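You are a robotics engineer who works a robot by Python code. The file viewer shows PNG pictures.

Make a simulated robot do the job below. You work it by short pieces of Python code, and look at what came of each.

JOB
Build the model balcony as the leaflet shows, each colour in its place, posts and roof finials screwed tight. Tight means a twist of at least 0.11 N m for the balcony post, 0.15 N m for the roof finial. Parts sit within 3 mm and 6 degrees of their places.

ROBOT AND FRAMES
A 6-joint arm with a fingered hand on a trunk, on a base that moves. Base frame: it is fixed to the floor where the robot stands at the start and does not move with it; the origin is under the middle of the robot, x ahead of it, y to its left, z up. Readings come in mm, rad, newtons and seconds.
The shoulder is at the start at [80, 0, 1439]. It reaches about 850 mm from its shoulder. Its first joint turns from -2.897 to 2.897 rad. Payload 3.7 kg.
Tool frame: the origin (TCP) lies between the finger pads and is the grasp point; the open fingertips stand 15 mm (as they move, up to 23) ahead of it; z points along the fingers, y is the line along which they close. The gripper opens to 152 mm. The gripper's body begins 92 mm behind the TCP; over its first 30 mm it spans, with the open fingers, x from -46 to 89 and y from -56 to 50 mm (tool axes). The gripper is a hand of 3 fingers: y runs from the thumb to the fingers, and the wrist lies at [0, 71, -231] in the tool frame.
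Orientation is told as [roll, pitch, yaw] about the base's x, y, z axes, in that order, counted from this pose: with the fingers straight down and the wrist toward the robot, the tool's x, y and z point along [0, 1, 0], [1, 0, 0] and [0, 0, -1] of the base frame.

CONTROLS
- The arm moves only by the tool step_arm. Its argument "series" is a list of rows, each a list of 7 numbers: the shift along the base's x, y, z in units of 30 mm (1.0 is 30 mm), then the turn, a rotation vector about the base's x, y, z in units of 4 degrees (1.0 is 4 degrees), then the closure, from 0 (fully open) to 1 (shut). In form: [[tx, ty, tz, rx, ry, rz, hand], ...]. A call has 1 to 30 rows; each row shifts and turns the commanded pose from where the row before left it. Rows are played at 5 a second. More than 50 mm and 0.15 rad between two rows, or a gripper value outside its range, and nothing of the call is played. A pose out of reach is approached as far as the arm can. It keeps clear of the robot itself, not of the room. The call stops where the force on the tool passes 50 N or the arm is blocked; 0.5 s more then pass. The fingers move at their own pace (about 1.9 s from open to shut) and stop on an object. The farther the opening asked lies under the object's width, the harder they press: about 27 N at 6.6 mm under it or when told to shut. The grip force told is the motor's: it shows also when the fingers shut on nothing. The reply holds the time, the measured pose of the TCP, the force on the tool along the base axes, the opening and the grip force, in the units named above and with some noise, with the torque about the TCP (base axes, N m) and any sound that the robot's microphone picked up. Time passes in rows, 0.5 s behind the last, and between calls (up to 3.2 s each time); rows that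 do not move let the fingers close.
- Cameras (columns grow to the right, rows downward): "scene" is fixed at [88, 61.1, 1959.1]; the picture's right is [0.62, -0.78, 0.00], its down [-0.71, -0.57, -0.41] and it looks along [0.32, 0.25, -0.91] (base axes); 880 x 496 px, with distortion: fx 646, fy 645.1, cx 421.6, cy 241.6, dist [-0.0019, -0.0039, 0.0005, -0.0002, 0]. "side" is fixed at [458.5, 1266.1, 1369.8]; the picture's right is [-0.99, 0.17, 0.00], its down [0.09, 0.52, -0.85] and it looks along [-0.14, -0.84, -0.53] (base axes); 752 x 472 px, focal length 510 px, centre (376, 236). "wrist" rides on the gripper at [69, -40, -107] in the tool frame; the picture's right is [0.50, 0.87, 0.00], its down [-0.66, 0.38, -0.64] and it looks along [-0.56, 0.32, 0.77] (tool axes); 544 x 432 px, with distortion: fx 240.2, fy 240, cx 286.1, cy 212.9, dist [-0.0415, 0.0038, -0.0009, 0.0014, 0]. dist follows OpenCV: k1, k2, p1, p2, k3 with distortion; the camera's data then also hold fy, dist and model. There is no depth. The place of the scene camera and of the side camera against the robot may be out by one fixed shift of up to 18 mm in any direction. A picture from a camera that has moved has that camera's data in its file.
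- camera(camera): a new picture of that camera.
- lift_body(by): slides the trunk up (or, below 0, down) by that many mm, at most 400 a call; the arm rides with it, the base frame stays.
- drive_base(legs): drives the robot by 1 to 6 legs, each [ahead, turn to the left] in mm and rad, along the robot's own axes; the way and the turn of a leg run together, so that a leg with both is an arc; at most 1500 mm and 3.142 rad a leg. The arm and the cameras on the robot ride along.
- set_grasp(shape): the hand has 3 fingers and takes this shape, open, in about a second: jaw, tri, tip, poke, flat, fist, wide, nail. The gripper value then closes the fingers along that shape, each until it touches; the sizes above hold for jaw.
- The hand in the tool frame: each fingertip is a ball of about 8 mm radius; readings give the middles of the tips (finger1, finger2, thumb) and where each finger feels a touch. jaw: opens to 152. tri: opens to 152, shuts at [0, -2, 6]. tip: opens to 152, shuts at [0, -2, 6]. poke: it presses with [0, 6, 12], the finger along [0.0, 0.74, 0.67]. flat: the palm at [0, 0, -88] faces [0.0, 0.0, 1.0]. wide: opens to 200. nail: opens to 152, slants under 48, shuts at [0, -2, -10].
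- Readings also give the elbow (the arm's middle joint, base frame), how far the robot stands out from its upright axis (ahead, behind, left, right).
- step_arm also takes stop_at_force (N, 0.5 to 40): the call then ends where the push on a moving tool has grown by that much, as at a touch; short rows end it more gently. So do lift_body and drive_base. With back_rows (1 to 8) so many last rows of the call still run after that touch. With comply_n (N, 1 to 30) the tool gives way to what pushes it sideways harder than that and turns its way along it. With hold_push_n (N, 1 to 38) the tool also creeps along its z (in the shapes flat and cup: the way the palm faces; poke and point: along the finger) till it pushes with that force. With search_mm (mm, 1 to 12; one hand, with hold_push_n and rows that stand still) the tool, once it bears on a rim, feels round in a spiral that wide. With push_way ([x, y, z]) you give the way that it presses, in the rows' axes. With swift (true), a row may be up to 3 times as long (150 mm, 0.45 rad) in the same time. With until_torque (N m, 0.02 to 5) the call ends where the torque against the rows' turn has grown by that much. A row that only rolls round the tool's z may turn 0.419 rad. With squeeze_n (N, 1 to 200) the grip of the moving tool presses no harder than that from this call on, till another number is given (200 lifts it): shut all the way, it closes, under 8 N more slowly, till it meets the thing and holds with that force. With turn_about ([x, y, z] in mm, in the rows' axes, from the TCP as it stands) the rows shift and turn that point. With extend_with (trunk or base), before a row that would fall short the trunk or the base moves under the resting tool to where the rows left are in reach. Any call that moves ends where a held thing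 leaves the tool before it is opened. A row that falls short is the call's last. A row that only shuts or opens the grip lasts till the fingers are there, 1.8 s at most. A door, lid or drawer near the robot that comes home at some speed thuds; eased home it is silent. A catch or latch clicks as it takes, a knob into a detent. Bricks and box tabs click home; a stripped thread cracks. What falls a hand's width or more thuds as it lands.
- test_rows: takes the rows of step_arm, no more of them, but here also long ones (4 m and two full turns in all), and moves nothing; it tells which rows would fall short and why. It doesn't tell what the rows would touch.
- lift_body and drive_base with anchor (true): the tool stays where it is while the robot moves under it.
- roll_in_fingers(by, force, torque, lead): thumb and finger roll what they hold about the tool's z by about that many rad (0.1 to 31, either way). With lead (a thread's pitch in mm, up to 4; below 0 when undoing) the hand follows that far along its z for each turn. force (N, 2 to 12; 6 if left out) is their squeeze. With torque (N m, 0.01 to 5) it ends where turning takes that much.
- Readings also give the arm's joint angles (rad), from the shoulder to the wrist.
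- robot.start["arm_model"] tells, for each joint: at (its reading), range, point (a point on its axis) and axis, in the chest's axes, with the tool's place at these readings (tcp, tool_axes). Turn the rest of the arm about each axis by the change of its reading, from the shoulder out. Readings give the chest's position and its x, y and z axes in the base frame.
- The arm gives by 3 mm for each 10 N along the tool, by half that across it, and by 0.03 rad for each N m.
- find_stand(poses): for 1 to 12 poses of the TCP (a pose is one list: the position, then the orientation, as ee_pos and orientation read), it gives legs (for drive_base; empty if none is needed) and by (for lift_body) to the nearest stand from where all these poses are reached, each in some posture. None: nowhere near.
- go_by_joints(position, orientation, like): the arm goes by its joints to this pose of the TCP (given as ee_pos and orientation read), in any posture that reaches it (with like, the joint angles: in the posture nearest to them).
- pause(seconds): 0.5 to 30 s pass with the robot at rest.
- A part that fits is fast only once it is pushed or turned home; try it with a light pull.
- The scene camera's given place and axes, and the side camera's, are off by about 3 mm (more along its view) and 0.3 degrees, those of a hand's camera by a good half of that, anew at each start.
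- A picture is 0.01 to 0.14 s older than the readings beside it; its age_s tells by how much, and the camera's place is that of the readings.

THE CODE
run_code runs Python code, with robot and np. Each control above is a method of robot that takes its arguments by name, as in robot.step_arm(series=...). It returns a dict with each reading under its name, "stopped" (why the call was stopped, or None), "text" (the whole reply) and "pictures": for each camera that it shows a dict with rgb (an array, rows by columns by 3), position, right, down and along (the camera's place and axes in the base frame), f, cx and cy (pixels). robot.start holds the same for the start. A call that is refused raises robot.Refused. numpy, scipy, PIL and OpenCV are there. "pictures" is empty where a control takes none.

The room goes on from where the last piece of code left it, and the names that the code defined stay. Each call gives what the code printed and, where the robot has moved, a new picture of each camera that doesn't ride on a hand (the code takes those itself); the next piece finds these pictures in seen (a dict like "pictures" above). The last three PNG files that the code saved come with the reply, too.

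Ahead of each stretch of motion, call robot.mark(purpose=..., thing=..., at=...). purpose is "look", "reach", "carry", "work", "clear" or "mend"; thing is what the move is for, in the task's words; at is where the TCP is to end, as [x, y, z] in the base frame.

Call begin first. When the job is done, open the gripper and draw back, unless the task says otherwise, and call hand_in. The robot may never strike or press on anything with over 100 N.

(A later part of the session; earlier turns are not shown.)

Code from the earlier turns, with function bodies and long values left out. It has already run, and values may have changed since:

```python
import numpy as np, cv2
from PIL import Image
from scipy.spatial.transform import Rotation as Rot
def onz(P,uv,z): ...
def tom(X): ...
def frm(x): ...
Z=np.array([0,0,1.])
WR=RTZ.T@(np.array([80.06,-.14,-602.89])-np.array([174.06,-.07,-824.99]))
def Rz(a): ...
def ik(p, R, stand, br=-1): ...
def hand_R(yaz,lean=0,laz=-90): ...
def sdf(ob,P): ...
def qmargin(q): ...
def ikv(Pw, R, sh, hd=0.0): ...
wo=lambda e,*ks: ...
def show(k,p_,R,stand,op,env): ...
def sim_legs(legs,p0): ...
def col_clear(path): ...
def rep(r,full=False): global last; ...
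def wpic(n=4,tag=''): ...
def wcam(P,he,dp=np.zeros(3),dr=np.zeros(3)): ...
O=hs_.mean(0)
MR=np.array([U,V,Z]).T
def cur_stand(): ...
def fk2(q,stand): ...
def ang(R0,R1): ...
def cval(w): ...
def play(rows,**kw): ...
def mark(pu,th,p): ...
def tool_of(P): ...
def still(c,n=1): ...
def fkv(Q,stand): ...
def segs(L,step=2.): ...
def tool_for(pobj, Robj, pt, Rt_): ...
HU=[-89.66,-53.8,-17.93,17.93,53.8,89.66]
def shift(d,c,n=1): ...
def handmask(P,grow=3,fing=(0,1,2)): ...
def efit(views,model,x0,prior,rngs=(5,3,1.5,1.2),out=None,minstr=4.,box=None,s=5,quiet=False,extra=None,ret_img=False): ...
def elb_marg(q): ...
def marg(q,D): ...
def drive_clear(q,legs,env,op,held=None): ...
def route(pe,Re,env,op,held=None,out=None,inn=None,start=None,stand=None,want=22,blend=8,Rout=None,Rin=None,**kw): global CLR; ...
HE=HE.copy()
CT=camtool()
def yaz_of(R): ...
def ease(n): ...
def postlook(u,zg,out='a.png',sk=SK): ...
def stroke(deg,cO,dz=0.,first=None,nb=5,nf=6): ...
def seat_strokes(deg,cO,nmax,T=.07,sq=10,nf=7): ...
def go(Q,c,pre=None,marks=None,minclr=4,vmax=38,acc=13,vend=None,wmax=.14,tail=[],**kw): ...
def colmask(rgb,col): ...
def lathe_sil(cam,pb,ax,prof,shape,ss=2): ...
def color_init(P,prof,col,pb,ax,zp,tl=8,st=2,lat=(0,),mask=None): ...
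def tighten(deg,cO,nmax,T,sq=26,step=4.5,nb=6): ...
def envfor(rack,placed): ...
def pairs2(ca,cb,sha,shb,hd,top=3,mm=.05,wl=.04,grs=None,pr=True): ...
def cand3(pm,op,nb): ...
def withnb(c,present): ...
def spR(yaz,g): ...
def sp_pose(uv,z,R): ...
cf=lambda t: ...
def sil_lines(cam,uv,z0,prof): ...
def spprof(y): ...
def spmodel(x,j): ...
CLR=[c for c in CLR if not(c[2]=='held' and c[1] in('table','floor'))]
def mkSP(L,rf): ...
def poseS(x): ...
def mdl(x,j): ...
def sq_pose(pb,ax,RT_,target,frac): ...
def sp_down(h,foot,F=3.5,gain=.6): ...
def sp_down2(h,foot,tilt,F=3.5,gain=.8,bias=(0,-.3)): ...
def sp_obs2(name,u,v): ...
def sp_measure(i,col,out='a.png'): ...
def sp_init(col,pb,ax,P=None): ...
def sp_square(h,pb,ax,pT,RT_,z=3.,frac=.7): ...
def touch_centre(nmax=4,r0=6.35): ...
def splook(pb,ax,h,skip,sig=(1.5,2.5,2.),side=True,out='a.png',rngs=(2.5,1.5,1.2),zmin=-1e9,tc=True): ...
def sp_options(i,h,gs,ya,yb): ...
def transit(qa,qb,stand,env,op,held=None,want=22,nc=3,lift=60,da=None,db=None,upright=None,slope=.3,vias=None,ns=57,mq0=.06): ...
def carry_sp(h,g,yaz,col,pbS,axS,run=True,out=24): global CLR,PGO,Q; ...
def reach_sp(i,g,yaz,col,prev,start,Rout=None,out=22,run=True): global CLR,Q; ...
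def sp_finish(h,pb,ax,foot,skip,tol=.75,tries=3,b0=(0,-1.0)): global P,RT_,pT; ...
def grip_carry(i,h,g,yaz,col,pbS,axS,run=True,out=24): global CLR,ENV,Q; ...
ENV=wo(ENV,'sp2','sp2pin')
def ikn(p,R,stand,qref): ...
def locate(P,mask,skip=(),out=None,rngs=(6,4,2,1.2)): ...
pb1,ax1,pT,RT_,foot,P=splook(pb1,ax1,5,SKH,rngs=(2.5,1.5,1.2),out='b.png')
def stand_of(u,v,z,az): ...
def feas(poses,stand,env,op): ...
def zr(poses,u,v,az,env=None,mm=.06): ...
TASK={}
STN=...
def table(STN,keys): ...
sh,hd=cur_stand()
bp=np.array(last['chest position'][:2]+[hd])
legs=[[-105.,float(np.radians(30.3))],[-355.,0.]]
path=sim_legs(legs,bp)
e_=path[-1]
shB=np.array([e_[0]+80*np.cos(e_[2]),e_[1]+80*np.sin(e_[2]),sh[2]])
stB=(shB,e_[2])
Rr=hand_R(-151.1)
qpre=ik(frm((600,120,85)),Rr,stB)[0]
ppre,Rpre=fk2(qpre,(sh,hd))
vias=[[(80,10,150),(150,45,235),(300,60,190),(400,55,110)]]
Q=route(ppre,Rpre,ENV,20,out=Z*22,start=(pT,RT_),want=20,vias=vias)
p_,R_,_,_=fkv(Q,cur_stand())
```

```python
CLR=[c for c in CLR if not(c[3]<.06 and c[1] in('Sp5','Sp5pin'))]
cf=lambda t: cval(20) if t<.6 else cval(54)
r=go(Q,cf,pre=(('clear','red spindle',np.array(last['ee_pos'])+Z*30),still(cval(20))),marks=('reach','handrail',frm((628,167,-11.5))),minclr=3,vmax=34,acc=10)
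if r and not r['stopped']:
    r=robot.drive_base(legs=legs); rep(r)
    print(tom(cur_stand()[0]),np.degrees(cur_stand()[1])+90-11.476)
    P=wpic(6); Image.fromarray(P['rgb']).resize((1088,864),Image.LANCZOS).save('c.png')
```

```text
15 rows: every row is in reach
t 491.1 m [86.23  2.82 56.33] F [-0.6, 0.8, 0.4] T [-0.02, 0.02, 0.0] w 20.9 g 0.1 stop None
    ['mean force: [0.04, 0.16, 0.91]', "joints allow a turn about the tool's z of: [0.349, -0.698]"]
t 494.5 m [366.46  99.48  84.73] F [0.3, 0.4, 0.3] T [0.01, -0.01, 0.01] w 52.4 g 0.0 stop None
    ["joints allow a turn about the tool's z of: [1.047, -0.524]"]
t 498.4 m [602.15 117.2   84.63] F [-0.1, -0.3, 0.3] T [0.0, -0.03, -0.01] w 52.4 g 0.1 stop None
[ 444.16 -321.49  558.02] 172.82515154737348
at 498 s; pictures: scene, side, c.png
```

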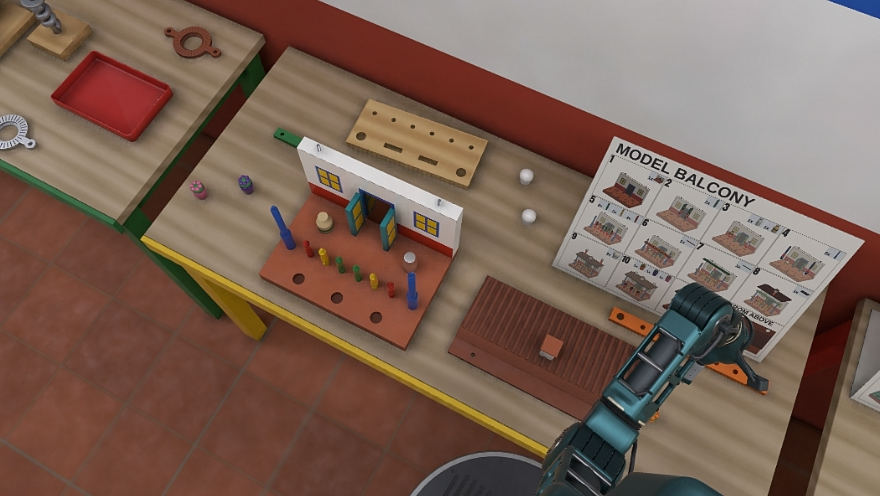

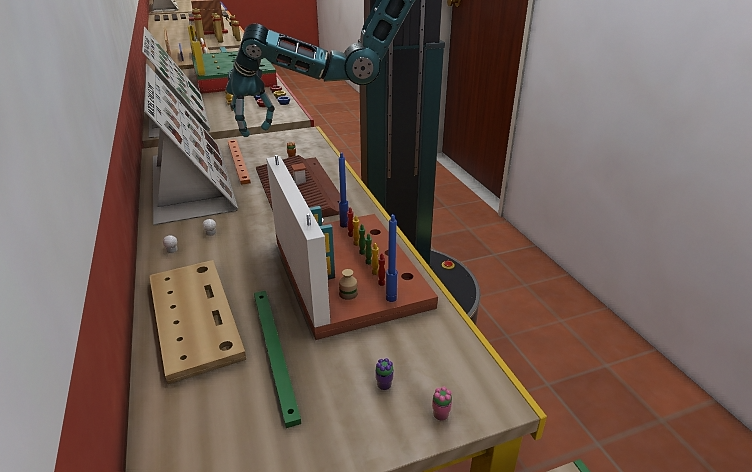

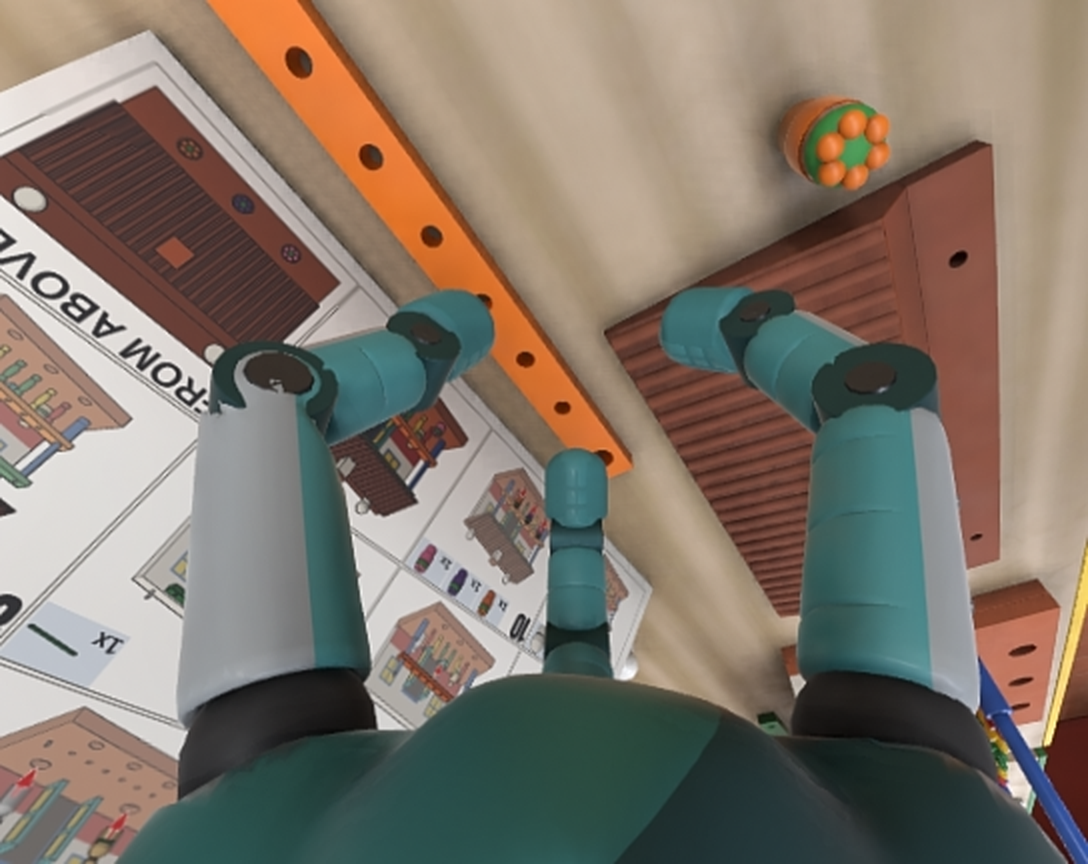

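```python
PRL=P
def bar_feats(Lh,W_,holes,top=0.,step=2.):
    Pn,Tn=segs([((-Lh+3,-W_/2,top),(Lh-3,-W_/2,top)),((-Lh+3,W_/2,top),(Lh-3,W_/2,top)),((-Lh,-W_/2+2,top),(-Lh,W_/2-2,top)),((Lh,-W_/2+2,top),(Lh,W_/2-2,top))],step) if False else (None,None)
    P_=[];T_=[]
    t=np.linspace(-.98,.98,90)
    for s_ in (-1,1):
        P_.append(np.c_[t*Lh,np.full(90,s_*W_/2),np.full(90,top)]); T_.append(np.tile([1.,0,0],(90,1)))
        P_.append(np.c_[np.full(8,s_*Lh),np.linspace(-.8,.8,8)*W_/2,np.full(8,top)]); T_.append(np.tile([0,1.,0],(8,1)))
    for u,r_ in holes:
        n=20; a=2*np.pi*(np.arange(n)+.5)/n; P_.append(np.c_[u+r_*np.cos(a),r_*np.sin(a),np.full(n,top)]); T_.append(np.c_[-np.sin(a),np.cos(a),0*a])
    return np.vstack(P_),np.vstack(T_)
def rail_holes(rs,rb): return [(u,rs) for u in HU]+[(-134.4,rb),(134.4,rb)]
cam=wcam(P,HE); hm=handmask(P,3)
def mdl(x,j):
    Pn,Tn=bar_feats(x[4],x[5],rail_holes(x[6],x[7])); R=Rz(np.radians(x[3])); return frm(Pn@R.T+x[:3]),Tn@R.T@MR.T,cam
xr=efit([(P['f32'],hm)],mdl,[628,161.5,-16,-1.1,151.5,24.6,4,7],[4,4,2,1,1,1,.5,.5],(8,5,3,2,1.2),'a.png',4)
```

```text
efit n 250 med 0.05 inl 1.00 x [628.81 163.68 -16.87  -0.93 151.53  26.06   4.6    7.03] sd [0.04 0.05 0.12 0.02 0.27 0.05 0.03 0.15]
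at 498 s; pictures: a.png
```

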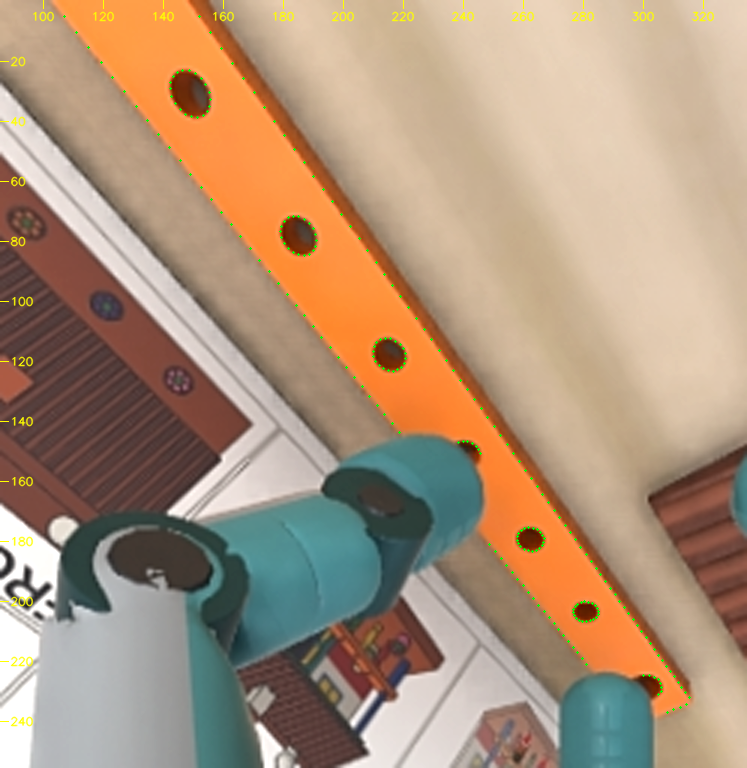

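```python
def mdl2(x,j):
    t=np.linspace(-140,100,100); Pn=np.c_[t,np.full(100,-xr[5]/2),np.full(100,-x[0])]; R=Rz(np.radians(xr[3])); return frm(Pn@R.T+xr[:3]),np.tile([1.,0,0],(100,1))@R.T@MR.T,cam
th=efit([(P['f32'],hm)],mdl2,[10.],[3],(1.5,1.2),'a.png',4)
zt=xr[2]-th[0]; print('table z',zt)
for px in [(75,16),(120,72),(170,133),(324,295)]: print(px,tom(onz(cam,px,O[2]+zt)))
for px in [(247,130),(302.5,164),(495,71.5),(499,280)]: print(px,tom(onz(cam,px,O[2]+zt+9)))
```

```text
efit n 100 med 0.06 inl 1.00 x [11.84] sd [0.09]
table z -28.712221357485042
(75, 16) [757.67 206.12 -28.71]
(120, 72) [715.78 209.77 -28.71]
(170, 133) [657.53 214.41 -28.71]
(324, 295) [327.63 212.86 -28.71]
(247, 130) [623.19 147.76 -19.71]
(302.5, 164) [567.49 122.13 -19.71]
(495, 71.5) [560.45 -47.77 -19.71]
(499, 280) [229.69 -43.71 -19.71]
at 498 s; pictures: a.png
```

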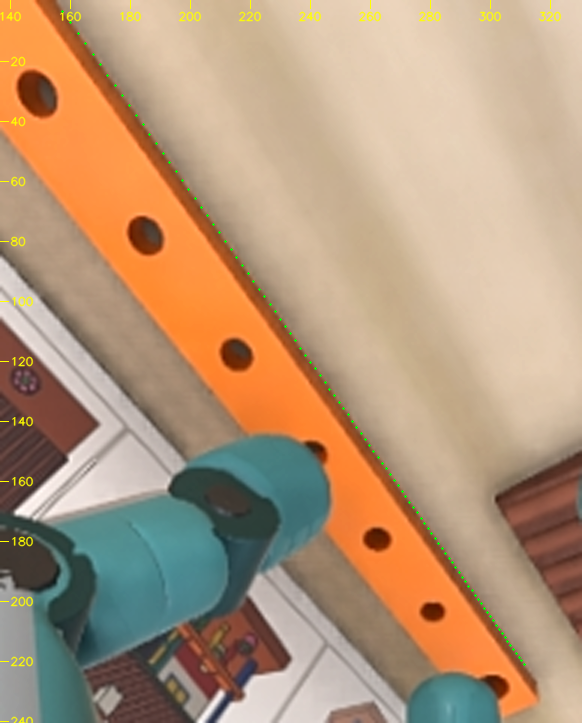

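```python
WRL=26.06; TRL=11.9
Rr=hand_R(-150+xr[3]); nrm=Rz(np.radians(xr[3]))@np.array([0,1.,0])
pm=np.array([xr[0],xr[1],-10.])+nrm*8.0
envr=dict(ENV); envr['rail']=('b',(xr[0],xr[1],-22.8),(151.5,13,6),np.radians(xr[3])); envr['table']=('b',(200,155,-48),(630,280,20),-0.015)
for k in range(8):
    ob=envr['leaf%d'%k]; envr['leaf%d'%k]=(ob[0],(ob[1][0],ob[1][1]+8,ob[1][2]),ob[2],ob[3])
Q=route(frm(pm),Rr,envr,54,inn=-Z*26,want=15,lift=10)
CLR=[c for c in CLR if not(c[3]>.75 and c[1] in('rail','table'))]
r=go(Q,cval(55),marks=('reach','handrail',frm(pm)-Z*4),minclr=3,vmax=26,acc=9)
def bar_fit(P,pb,Rb,Lh,W_,holes,prior=(3,3,3,1,1,1),rngs=(6,4,2,1.2),out='a.png',mask=None,sides=None):
    """pose of a bar (origin: middle of its top face) in the tool frame"""
    Pn,Tn=bar_feats(Lh,W_,holes); hm=handmask(P,3) if mask is None else mask
    def pose(x): return pb+Rb@x[:3],Rb@Rot.from_rotvec(np.radians(x[3:6])).as_matrix()
    def mdl(x,j):
        p,R=pose(x); return p+Pn@R.T,Tn@R.T,CT
    return pose(efit([(P['f32'],hm)],mdl,np.zeros(6),prior,rngs,out,4))
if r:
    P=wpic(5); p_,R_=tool_of(P)
    pB,RB=bar_fit(P,R_.T@(frm(xr[:3])-p_),R_.T@MR@Rz(np.radians(xr[3])),151.5,WRL,rail_holes(4.6,7.),prior=(3,3,2,.4,.4,1))
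    print('tcp in rail frame',-RB.T@pB,'tips',[(RB.T@(np.array(t)-pB)).round(1).tolist() for t in last['fingertips']])
    Image.fromarray(P['rgb']).resize((1088,864),Image.LANCZOS).save('c.png')
```

```text
cost 5   cost 5   cost 5
  clear: [(2.3, 'table', 'fing', 1.0), (2.8, 'rail', 'fing', 1.0), (4.7, 'leaf0', 'fing', 0.95), (23.3, 'leaf1', 'fing', 0.95), (45.7, 'leaf2', 'palm', 1.0), (48.3, 'leaf2', 'fing', 0.86)]
  q min [ 1.68  0.38  0.81 -0.59 -1.44 -2.36] max [ 1.71  0.6   1.55 -0.5  -0.97 -2.11] margin 0.57
  length 117 top 84
7 rows: every row is in reach
t 500.3 m [631.45 171.26  -8.77] F [-0.2, -0.4, -0.3] T [-0.01, 0.03, 0.0] w 52.3 g 0.0 stop None
    ["joints allow a turn about the tool's z of: [0.349, -0.524]"]
  efit n 288 med 0.08 inl 1.00 x [-0.44 -0.46 -1.11 -0.19  0.02 -0.17] sd [0.03 0.02 0.06 0.21 0.03 0.01]
tcp in rail frame [1.61 8.53 6.42] tips [[1.8, -27.2, 0.3], [-28.9, 26.6, 0.7], [32.1, 26.8, 0.8]]
at 500 s; pictures: scene, side, a.png, c.png
```

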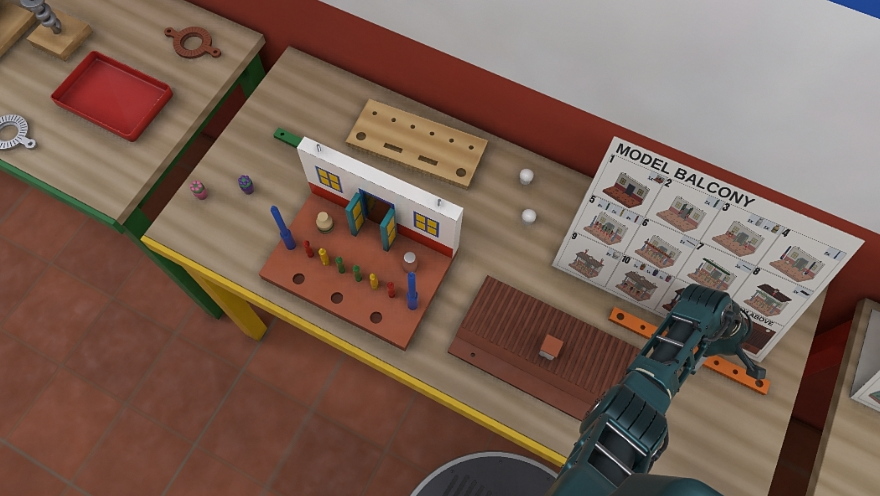

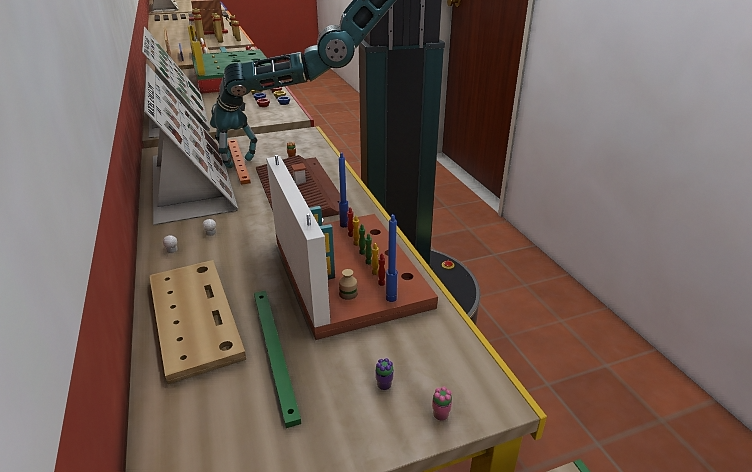

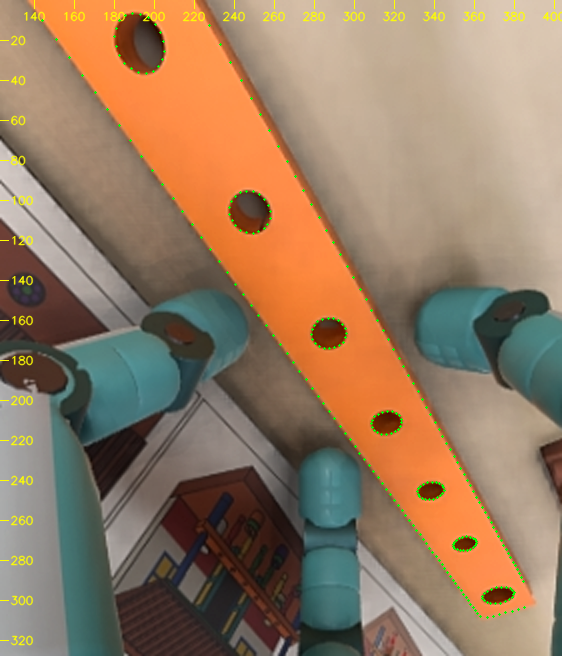

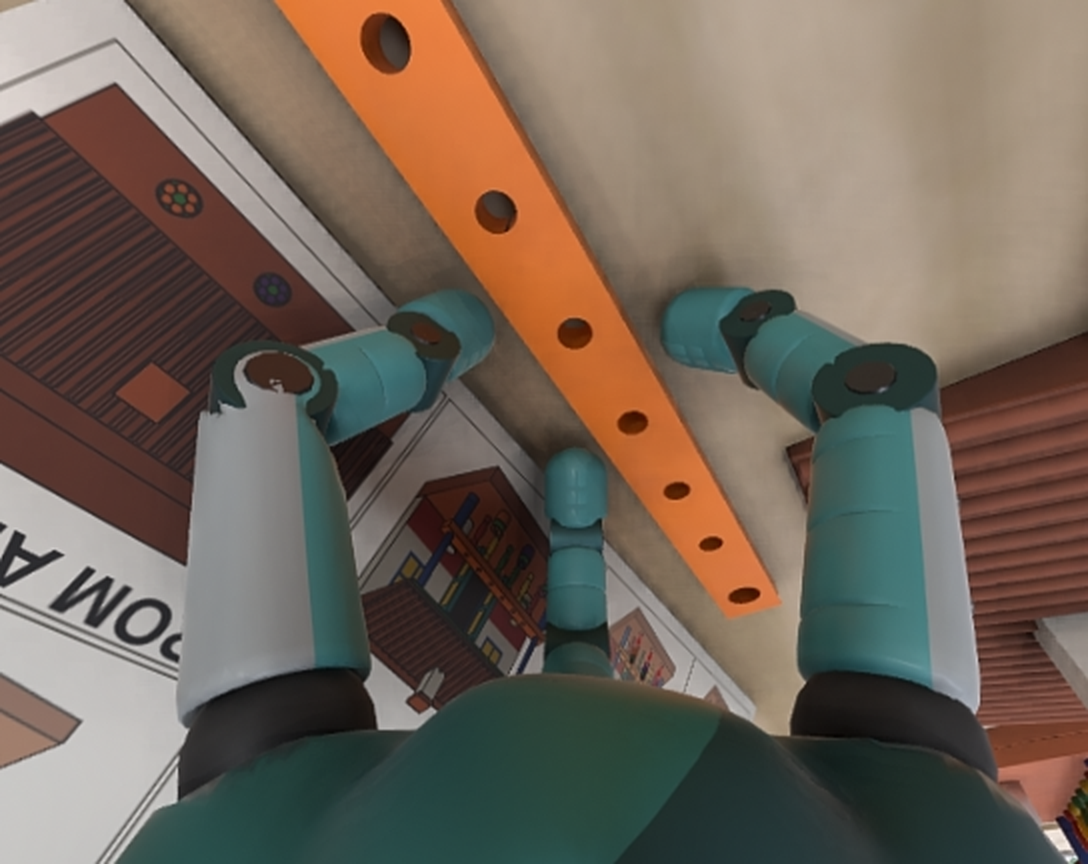

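```python
cR=cval(33)
r=play(shift(MR@np.array([-1.2,-1.2,0])-Z*3.6,cval(55),2),stop_at_force=4)
r=play(still(cR,3),squeeze_n=26)
print(r['text'])
P=wpic(5); p_,R_=tool_of(P)
pB,RB=bar_fit(P,pB+RB@np.array([1.2,1.2,3.6]),RB,151.5,WRL,rail_holes(4.6,7.),prior=(3,3,2,1,1,1))
print('tcp in rail frame',-RB.T@pB,'tips',[(RB.T@(np.array(t)-pB)).round(1).tolist() for t in last['fingertips']])
```

```text
t 501.2 m [630.12 170.2   -9.67] F [1.1, 0.2, 2.3] T [-0.04, -0.03, 0.03] w 52.6 g 0.2 stop None
    ['touch: [[31.3, 16.0, 15.7], [-31.0, 15.1, 16.1], [0.9, -37.5, 16.0]]', "joints allow a turn about the tool's z of: [0.349, -0.524]"]
t 502.3 m [628.51 169.82 -10.77] F [1.4, -0.6, 2.1] T [0.0, 0.02, 0.03] w 36.0 g 15.7 stop None
    ['mean force: [0.17, -0.3, 2.42]', 'touch: [[19.6, 11.6, 7.3], [-9.3, 11.2, 6.9], [5.3, -15.6, 3.6]]', "joints allow a turn about the tool's z of: [0.349, -0.524]"]
time_s: 502.3
ee_pos: [634.7, -138.1, 775.8]
orientation: [0.001, -0.005, 2.276]
force: [1.4, -0.6, 2.1]
mean force: [0.17, -0.3, 2.42]
ft_torque: [0.0, 0.02, 0.03]
gripper_width: 36.0
grasp_force: 15.7
shape: tip
fingertips: [[23.9, 13.9, 6.3], [-13.4, 7.8, 2.5], [-0.3, -18.0, 2.2]]
touch: [[19.6, 11.6, 7.3], [-9.3, 11.2, 6.9], [5.3, -15.6, 3.6]]
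joint angles: [1.707, 0.602, 0.0, 0.808, -0.59, -0.977, -2.107]
elbow: [339.1, -71.9, 1081.9]
joints allow a turn about the tool's z of: [0.349, -0.524]
trunk travel left (down, up): [-705.0, 135.0]
robot x, y, heading: [124.2, -132.9, 1.648]
stands out: [268.0, 268.0, 304.0, 564.0]
chest position: [122.6, -137.2, 1344.8]
chest axes: [[-0.0761, 0.9971, 0.0], [-0.9971, -0.0761, 0.0002], [0.0002, 0.0, 1.0]]
  efit n 248 med 0.08 inl 0.99 x [-0.48 -2.9  -0.65  3.21 -0.09  2.03] sd [0.03 0.02 0.06 0.28 0.03 0.01]
tcp in rail frame [ 1.26 10.37  2.89] tips [[0.1, -17.6, -1.9], [-11.9, 18.4, 0.0], [17.0, 18.9, 0.1]]
at 502 s; pictures: scene, side, a.png
```

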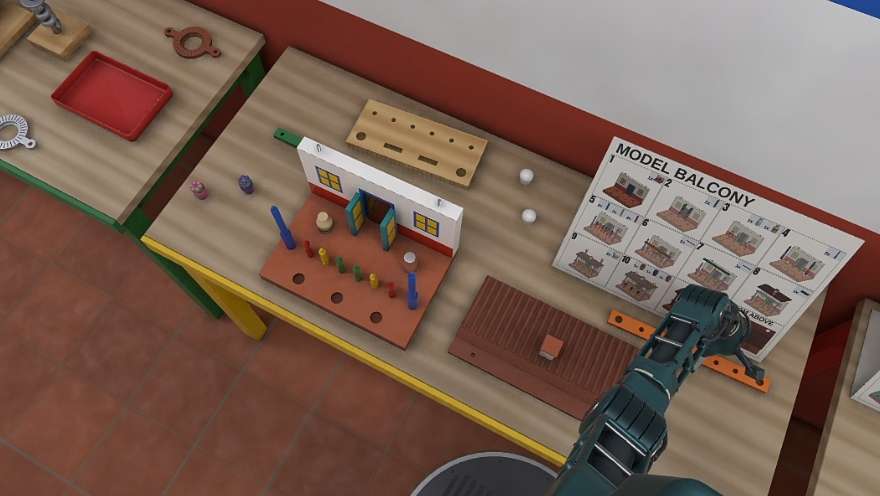

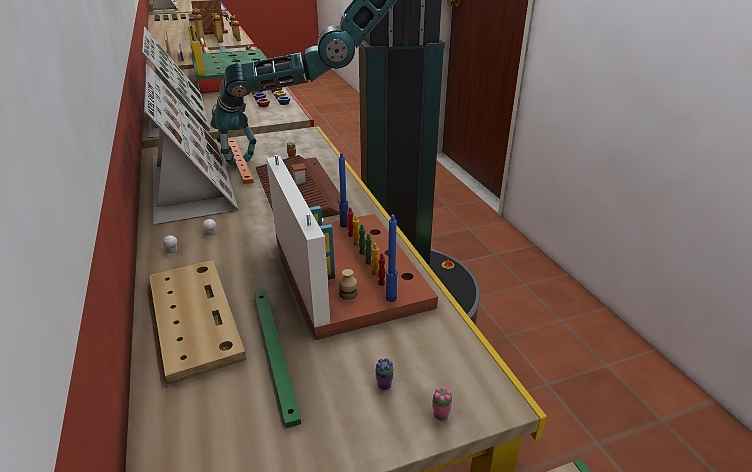

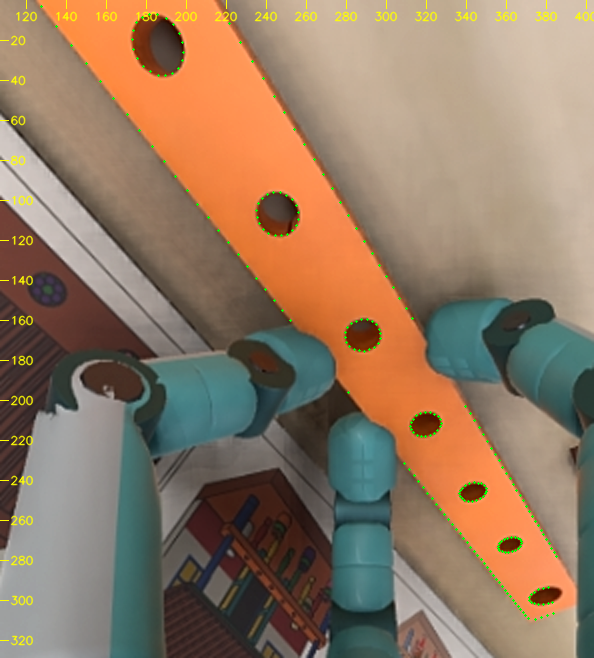

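```python
mark('carry','handrail',frm([0,10,75]))
r=robot.lift_body(by=110); rep(r)
P=wpic(5); p_,R_=tool_of(P)
pB,RB=bar_fit(P,pB,RB,151.5,WRL,rail_holes(4.6,7.),prior=(3,3,2,3,2,2))
print('tcp in rail frame',-RB.T@pB,'tips',[(RB.T@(np.array(t)-pB)).round(1).tolist() for t in last['fingertips']])
print('rail rot in model',np.degrees(Rot.from_matrix(MR.T@R_@RB).as_rotvec()))
Image.fromarray(P['rgb']).resize((1088,864),Image.LANCZOS).save('c.png')
```

```text
t 504.2 m [629.17 169.58  97.43] F [-0.5, -1.3, -1.5] T [-0.01, 0.0, -0.02] w 36.1 g 12.2 stop None
    ['touch: [[19.2, 12.4, 5.4], [-8.5, 11.0, 5.9], [5.0, -16.4, 2.9]]']
  efit n 234 med 0.15 inl 0.82 x [ 0.03 -0.11 -0.34  1.34  0.22 -0.05] sd [0.03 0.03 0.06 0.4  0.04 0.02]
tcp in rail frame [ 1.21 10.55  2.99] tips [[0.4, -18.0, 0.2], [-12.8, 20.6, 0.9], [18.1, 19.4, 0.0]]
rail rot in model [4.52 0.18 0.95]
at 504 s; pictures: scene, side, a.png, c.png
```

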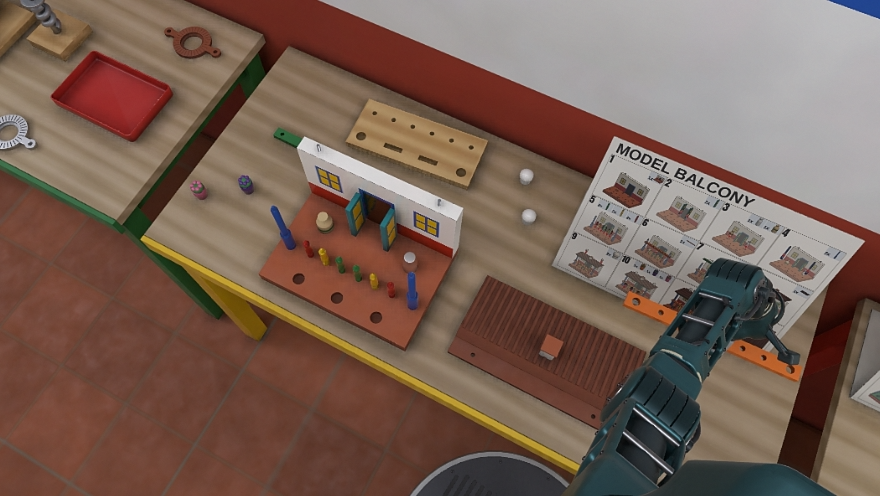

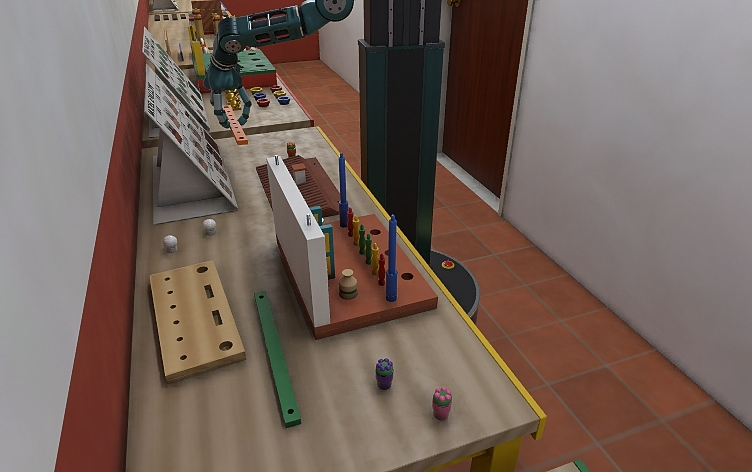

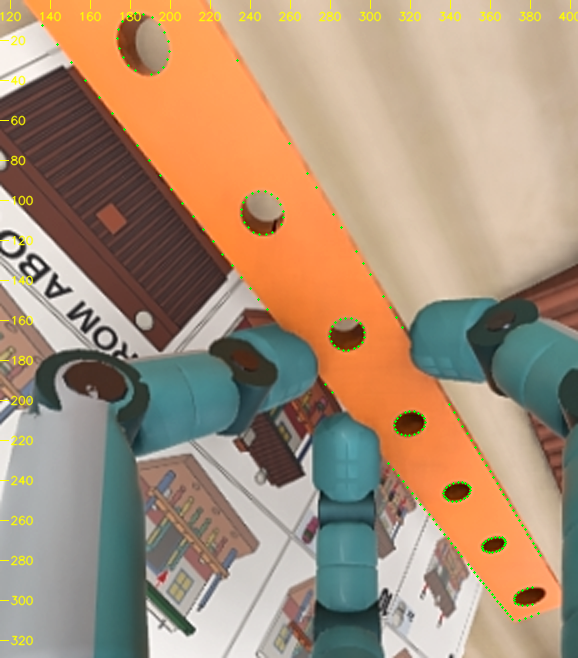

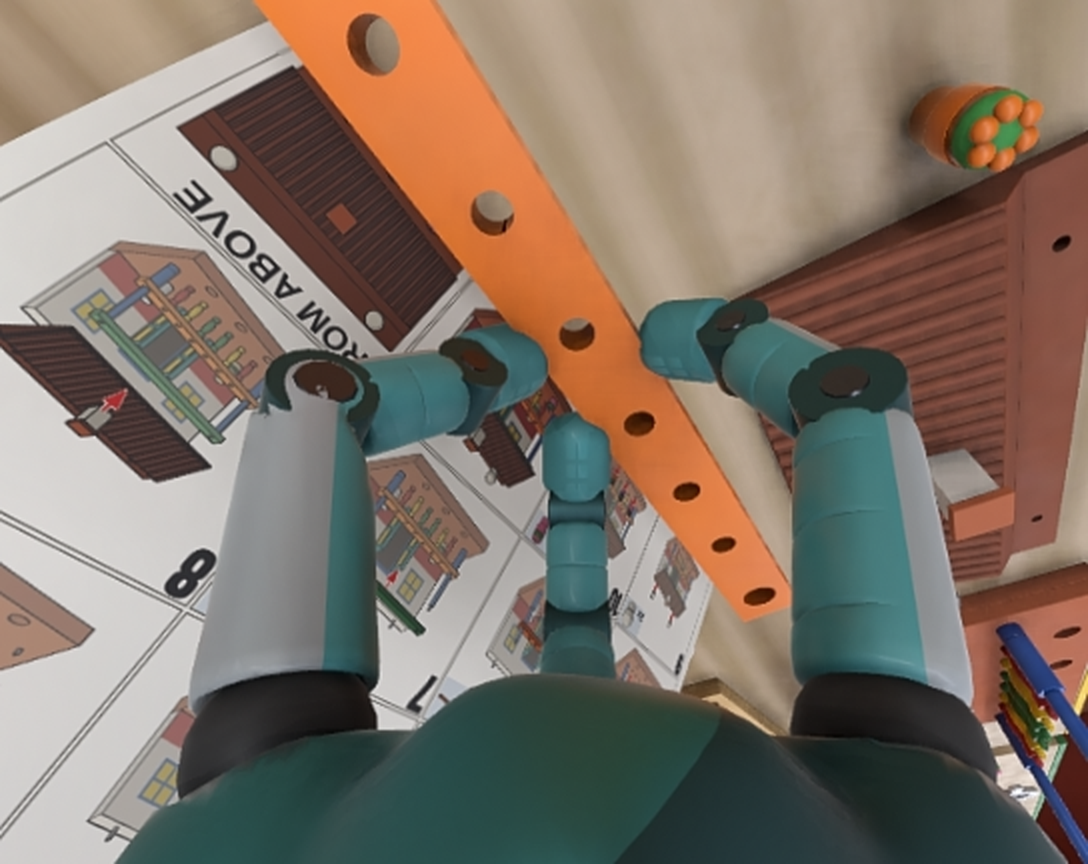

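```python
def bar_model(Lh,W_,T,holes,c):
    """edges of a bar seen from c (bar frame); origin in the middle of the top face"""
    P_=[];T_=[];V_=[]; t=np.linspace(-.98,.98,100); e=np.linspace(-.8,.8,8)
    for s_ in (-1,1):
        see=s_*c[1]>W_/2+3
        P_.append(np.c_[t*Lh,np.full(100,s_*W_/2),np.full(100,-T if see else 0.)]); T_.append(np.tile([1.,0,0],(100,1))); V_.append(np.ones(100,bool))
        P_.append(np.c_[np.full(8,s_*Lh),e*W_/2,np.full(8,-T if s_*c[0]>Lh+3 else 0.)]); T_.append(np.tile([0,1.,0],(8,1))); V_.append(np.ones(8,bool))
    for u,r_ in holes:
        n=28; a=2*np.pi*(np.arange(n)+.5)/n; tg=np.c_[-np.sin(a),np.cos(a),0*a]
        X=np.c_[u+r_*np.cos(a),r_*np.sin(a),np.zeros(n)]; Xb=X-[0,0,T]
        up=Xb+(c-Xb)*(T/(c[2]+T)); vb=np.hypot(up[:,0]-u,up[:,1])<r_-.8
        P_+=[X,Xb]; T_+=[tg,tg]; V_+=[np.ones(n,bool),vb]
    return np.vstack(P_),np.vstack(T_),np.concatenate(V_)
def bar_fit2(P,pb,Rb,Lh,W_,T,holes,prior=(3,3,3,3,2,2),rngs=(3,2,1.2),out='a.png',mask=None,free=False,more=()):
    hm=handmask(P,3) if mask is None else mask; views=[(P['f32'],hm)]+[(m_[0],m_[2]) for m_ in more]; cams=[CT]+[m_[1] for m_ in more]
    def pose(x): return pb+Rb@x[:3],Rb@Rot.from_rotvec(np.radians(x[3:6])).as_matrix()
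    def mdl(x,j):
        p,R=pose(x); c=Rb.T@(cams[j]['position']-pb)
        hs=[(u,r_+(x[8] if r_<6 else x[9])) for u,r_ in holes] if free else holes
        Pn,Tn,vis=bar_model(Lh,W_+(x[6] if free else 0),T+(x[7] if free else 0),hs,c); return p+Pn@R.T,Tn@R.T,cams[j],lambda:vis
    x=efit(views,mdl,np.zeros(10 if free else 6),list(prior)+([.5,1,.3,.5] if free else []),rngs,out,3)
    return pose(x)
pB2,RB2=bar_fit2(P,pB,RB@Rot.from_rotvec([-.03,0,0]).as_matrix(),151.5,WRL,TRL,rail_holes(4.6,7.),free=True,rngs=(4,3,2,1.2))
print('tcp in rail frame',-RB2.T@pB2,'tips',[(RB2.T@(np.array(t)-pB2)).round(1).tolist() for t in last['fingertips']],'touch',[(RB2.T@(np.array(t)-pB2)).round(1).tolist() for t in last['touch']])
print('rail rot in model',np.degrees(Rot.from_matrix(MR.T@R_@RB2).as_rotvec()))
```

```text
efit n 345 med 0.08 inl 0.99 x [-0.05  0.12 -0.09  1.13  0.03 -0.   -0.1  -0.22  0.1  -0.07] sd [0.02 0.02 0.04 0.19 0.03 0.01 0.04 0.14 0.01 0.09]
tcp in rail frame [ 1.25 10.41  3.19] tips [[0.5, -18.1, 0.1], [-12.7, 20.4, 1.2], [18.2, 19.3, 0.3]] touch [[-0.7, -12.7, -0.6], [-12.5, 12.4, -2.8], [18.1, 13.5, 0.0]]
rail rot in model [3.94 0.2  0.95]
at 504 s; pictures: a.png
```

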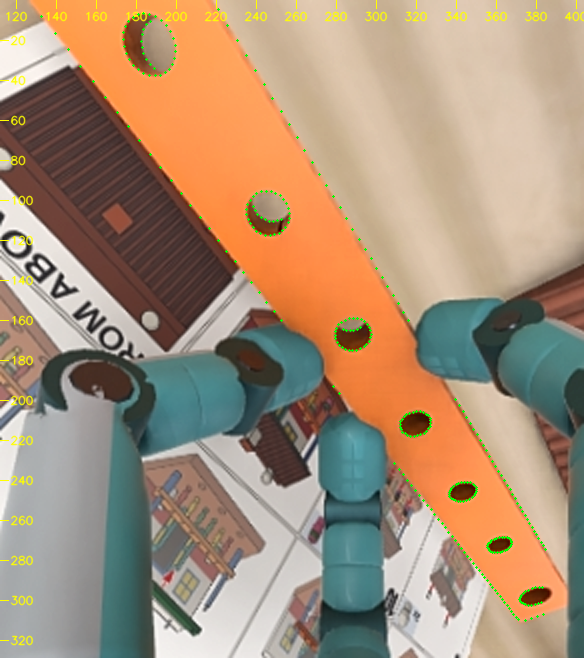

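```python
pB,RB=pB2,RB2; TRL=11.7; RH=rail_holes(4.7,6.95)
ENV=wo(ENV,'rail')
def bar_sph(pb,Rb,Lh,W_,T):
    X=np.array([[u,s_*(W_/2-T/2),-T/2] for u in np.linspace(-Lh+T/2,Lh-T/2,25) for s_ in(-1,1)]); return np.c_[pb+X@Rb.T,np.full(len(X),T/2+1)]
heldR=bar_sph(pB,RB,151.5,WRL,TRL)
sh,hd=cur_stand(); bp=np.array(last['chest position'][:2]+[hd]); print(tom(sh))
legs=[[550.,.03]]; path=sim_legs(legs,bp); e_=path[-1]; stL=(np.array([e_[0]+80*np.cos(e_[2]),e_[1]+80*np.sin(e_[2]),sh[2]]),e_[2])
print('L',tom(stL[0]),np.degrees(e_[2])+90-11.476,'col',col_clear(path))
for z in (202,185,70.5):
    p,R=tool_for(frm([0,0,z]),MR,pB,RB); show('z%d'%z,tom(p),R,stL,36,wo(ENV,'Sp2','Sp3','Sp2pin','Sp3pin'))
p,R=tool_for(frm([0,0,202]),MR,pB,RB); qh=ik(p,R,stL)[0]; ppre,Rpre=fk2(qh,(sh,hd)); print(tom(ppre),qmargin(qh),elb_marg(qh[None]))
print(drive_clear(qh,legs,ENV,36,heldR))
Q=route(ppre,Rpre,ENV,36,held=heldR,want=40,lift=20,upright=(RB[:,2],60))
p_,R_,_,_=fkv(Q,cur_stand()); print(tom(p_[::len(p_)//8]).round().tolist(),[round(np.degrees(np.arccos((x@RB)[2,2]))) for x in R_[::len(p_)//8]])
```

```text
[ 447.05 -321.86  668.24]
L [ -99.97 -264.79  668.24] 174.61301544430472 col 23.45996502537497
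        z202 [ 1.63 -0.04  2.18 -0.56 -1.72 -2.43] 348 [(86.4, 'wall', 'fing'), (89.3, 'D0', 'fing'), (89.9, 'D1', 'fing')]
        z185 [ 1.63 -0.06  2.13 -0.55 -1.66 -2.4 ] 359 [(75.3, 'D0', 'fing'), (76.0, 'D1', 'fing'), (79.9, 'wall', 'fing')]
         z70 [ 1.63 -0.11  1.74 -0.58 -1.29 -2.16] 446 [(20.6, 'D0', 'fing'), (21.7, 'Sp4', 'fing'), (22.6, 'Sp4pin', 'fing')]
[556.48 -49.83 205.19] 0.2890735885330027 [73.75]
(np.float64(18.3), np.float64(23.5))
   cost 71   cost 71   cost 71
  clear: [(56.5, 'leaf1', 'fing', 0.0), (58.8, 'leaf2', 'fing', 0.0), (64.7, 'leaf1', 'held', 0.0), (72.9, 'leaf3', 'fing', 0.0), (73.7, 'leaf2', 'held', 0.0), (76.1, 'leaf0', 'fing', 0.0)]
  q min [ 1.63 -0.04  0.8  -0.59 -1.72 -2.43] max [ 1.7   0.6   2.18 -0.53 -0.97 -2.1 ] margin 0.29
  length 256 top 205
[[627.0, 171.0, 98.0], [619.0, 146.0, 109.0], [611.0, 123.0, 119.0], [604.0, 101.0, 130.0], [597.0, 76.0, 142.0], [587.0, 47.0, 157.0], [577.0, 16.0, 173.0], [566.0, -15.0, 188.0], [557.0, -46.0, 203.0]] [4, 0, 1, 1, 0, 1, 0, 0, 0]
at 504 s; pictures: none, as the robot has not moved
```

```python
p,R=tool_for(frm([0,0,204]),MR,pB,RB); qh=ik(p,R,stL)[0]; ppre,Rpre=fk2(qh,(sh,hd))
Q=route(ppre,Rpre,ENV,36,held=heldR,want=40,lift=20,upright=(RB[:,2],60))
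r=go(Q,cR,vmax=28,acc=8)
P=wpic(4); pB1,RB1=bar_fit2(P,pB,RB,151.5,WRL,TRL,RH)
if r and not r['stopped'] and np.linalg.norm(pB1-pB)<1 and ang(RB1,RB)<.03:
    r=robot.drive_base(legs=legs); rep(r)
    print(tom(cur_stand()[0]),np.degrees(cur_stand()[1])+90-11.476)
    P=wpic(6); pB,RB=bar_fit2(P,pB1,RB1,151.5,WRL,TRL,RH)
    Image.fromarray(P['rgb']).resize((1088,864),Image.LANCZOS).save('c.png')
```

```text
cost 72   cost 72   cost 72
  clear: [(56.5, 'leaf1', 'fing', 0.0), (58.8, 'leaf2', 'fing', 0.0), (64.7, 'leaf1', 'held', 0.0), (72.9, 'leaf3', 'fing', 0.0), (73.7, 'leaf2', 'held', 0.0), (76.1, 'leaf0', 'fing', 0.0)]
  q min [ 1.63 -0.04  0.8  -0.59 -1.72 -2.44] max [ 1.7   0.6   2.19 -0.53 -0.97 -2.1 ] margin 0.28
  length 257 top 207
12 rows: every row is in reach
t 506.9 m [558.08 -52.74 206.93] F [-0.2, 0.5, -0.4] T [0.01, -0.04, -0.01] w 35.6 g 10.9 stop None
    ['touch: [[19.4, 12.4, 5.9], [-10.1, 11.3, 4.7], [5.0, -15.9, 2.8]]', "joints allow a turn about the tool's z of: [0.524, -0.524]"]
  efit n 347 med 0.08 inl 0.99 x [ 0.13  0.1  -0.32  0.56  0.73 -0.21] sd [0.02 0.02 0.04 0.13 0.03 0.01]
t 509.9 m [  1.27  10.52 207.13] F [0.4, 0.9, -0.9] T [-0.01, -0.01, 0.0] w 35.6 g 10.3 stop None
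    ['touch: [[20.1, 11.7, 5.7], [-9.0, 10.8, 4.7], [4.8, -15.4, 3.7]]']
[-103.43 -262.57  668.74] 174.4301411137705
  efit n 346 med 0.08 inl 0.99 x [-0.    0.    0.01 -0.13 -0.01 -0.01] sd [0.02 0.02 0.04 0.13 0.03 0.01]
at 510 s; pictures: scene, side, a.png, c.png
```

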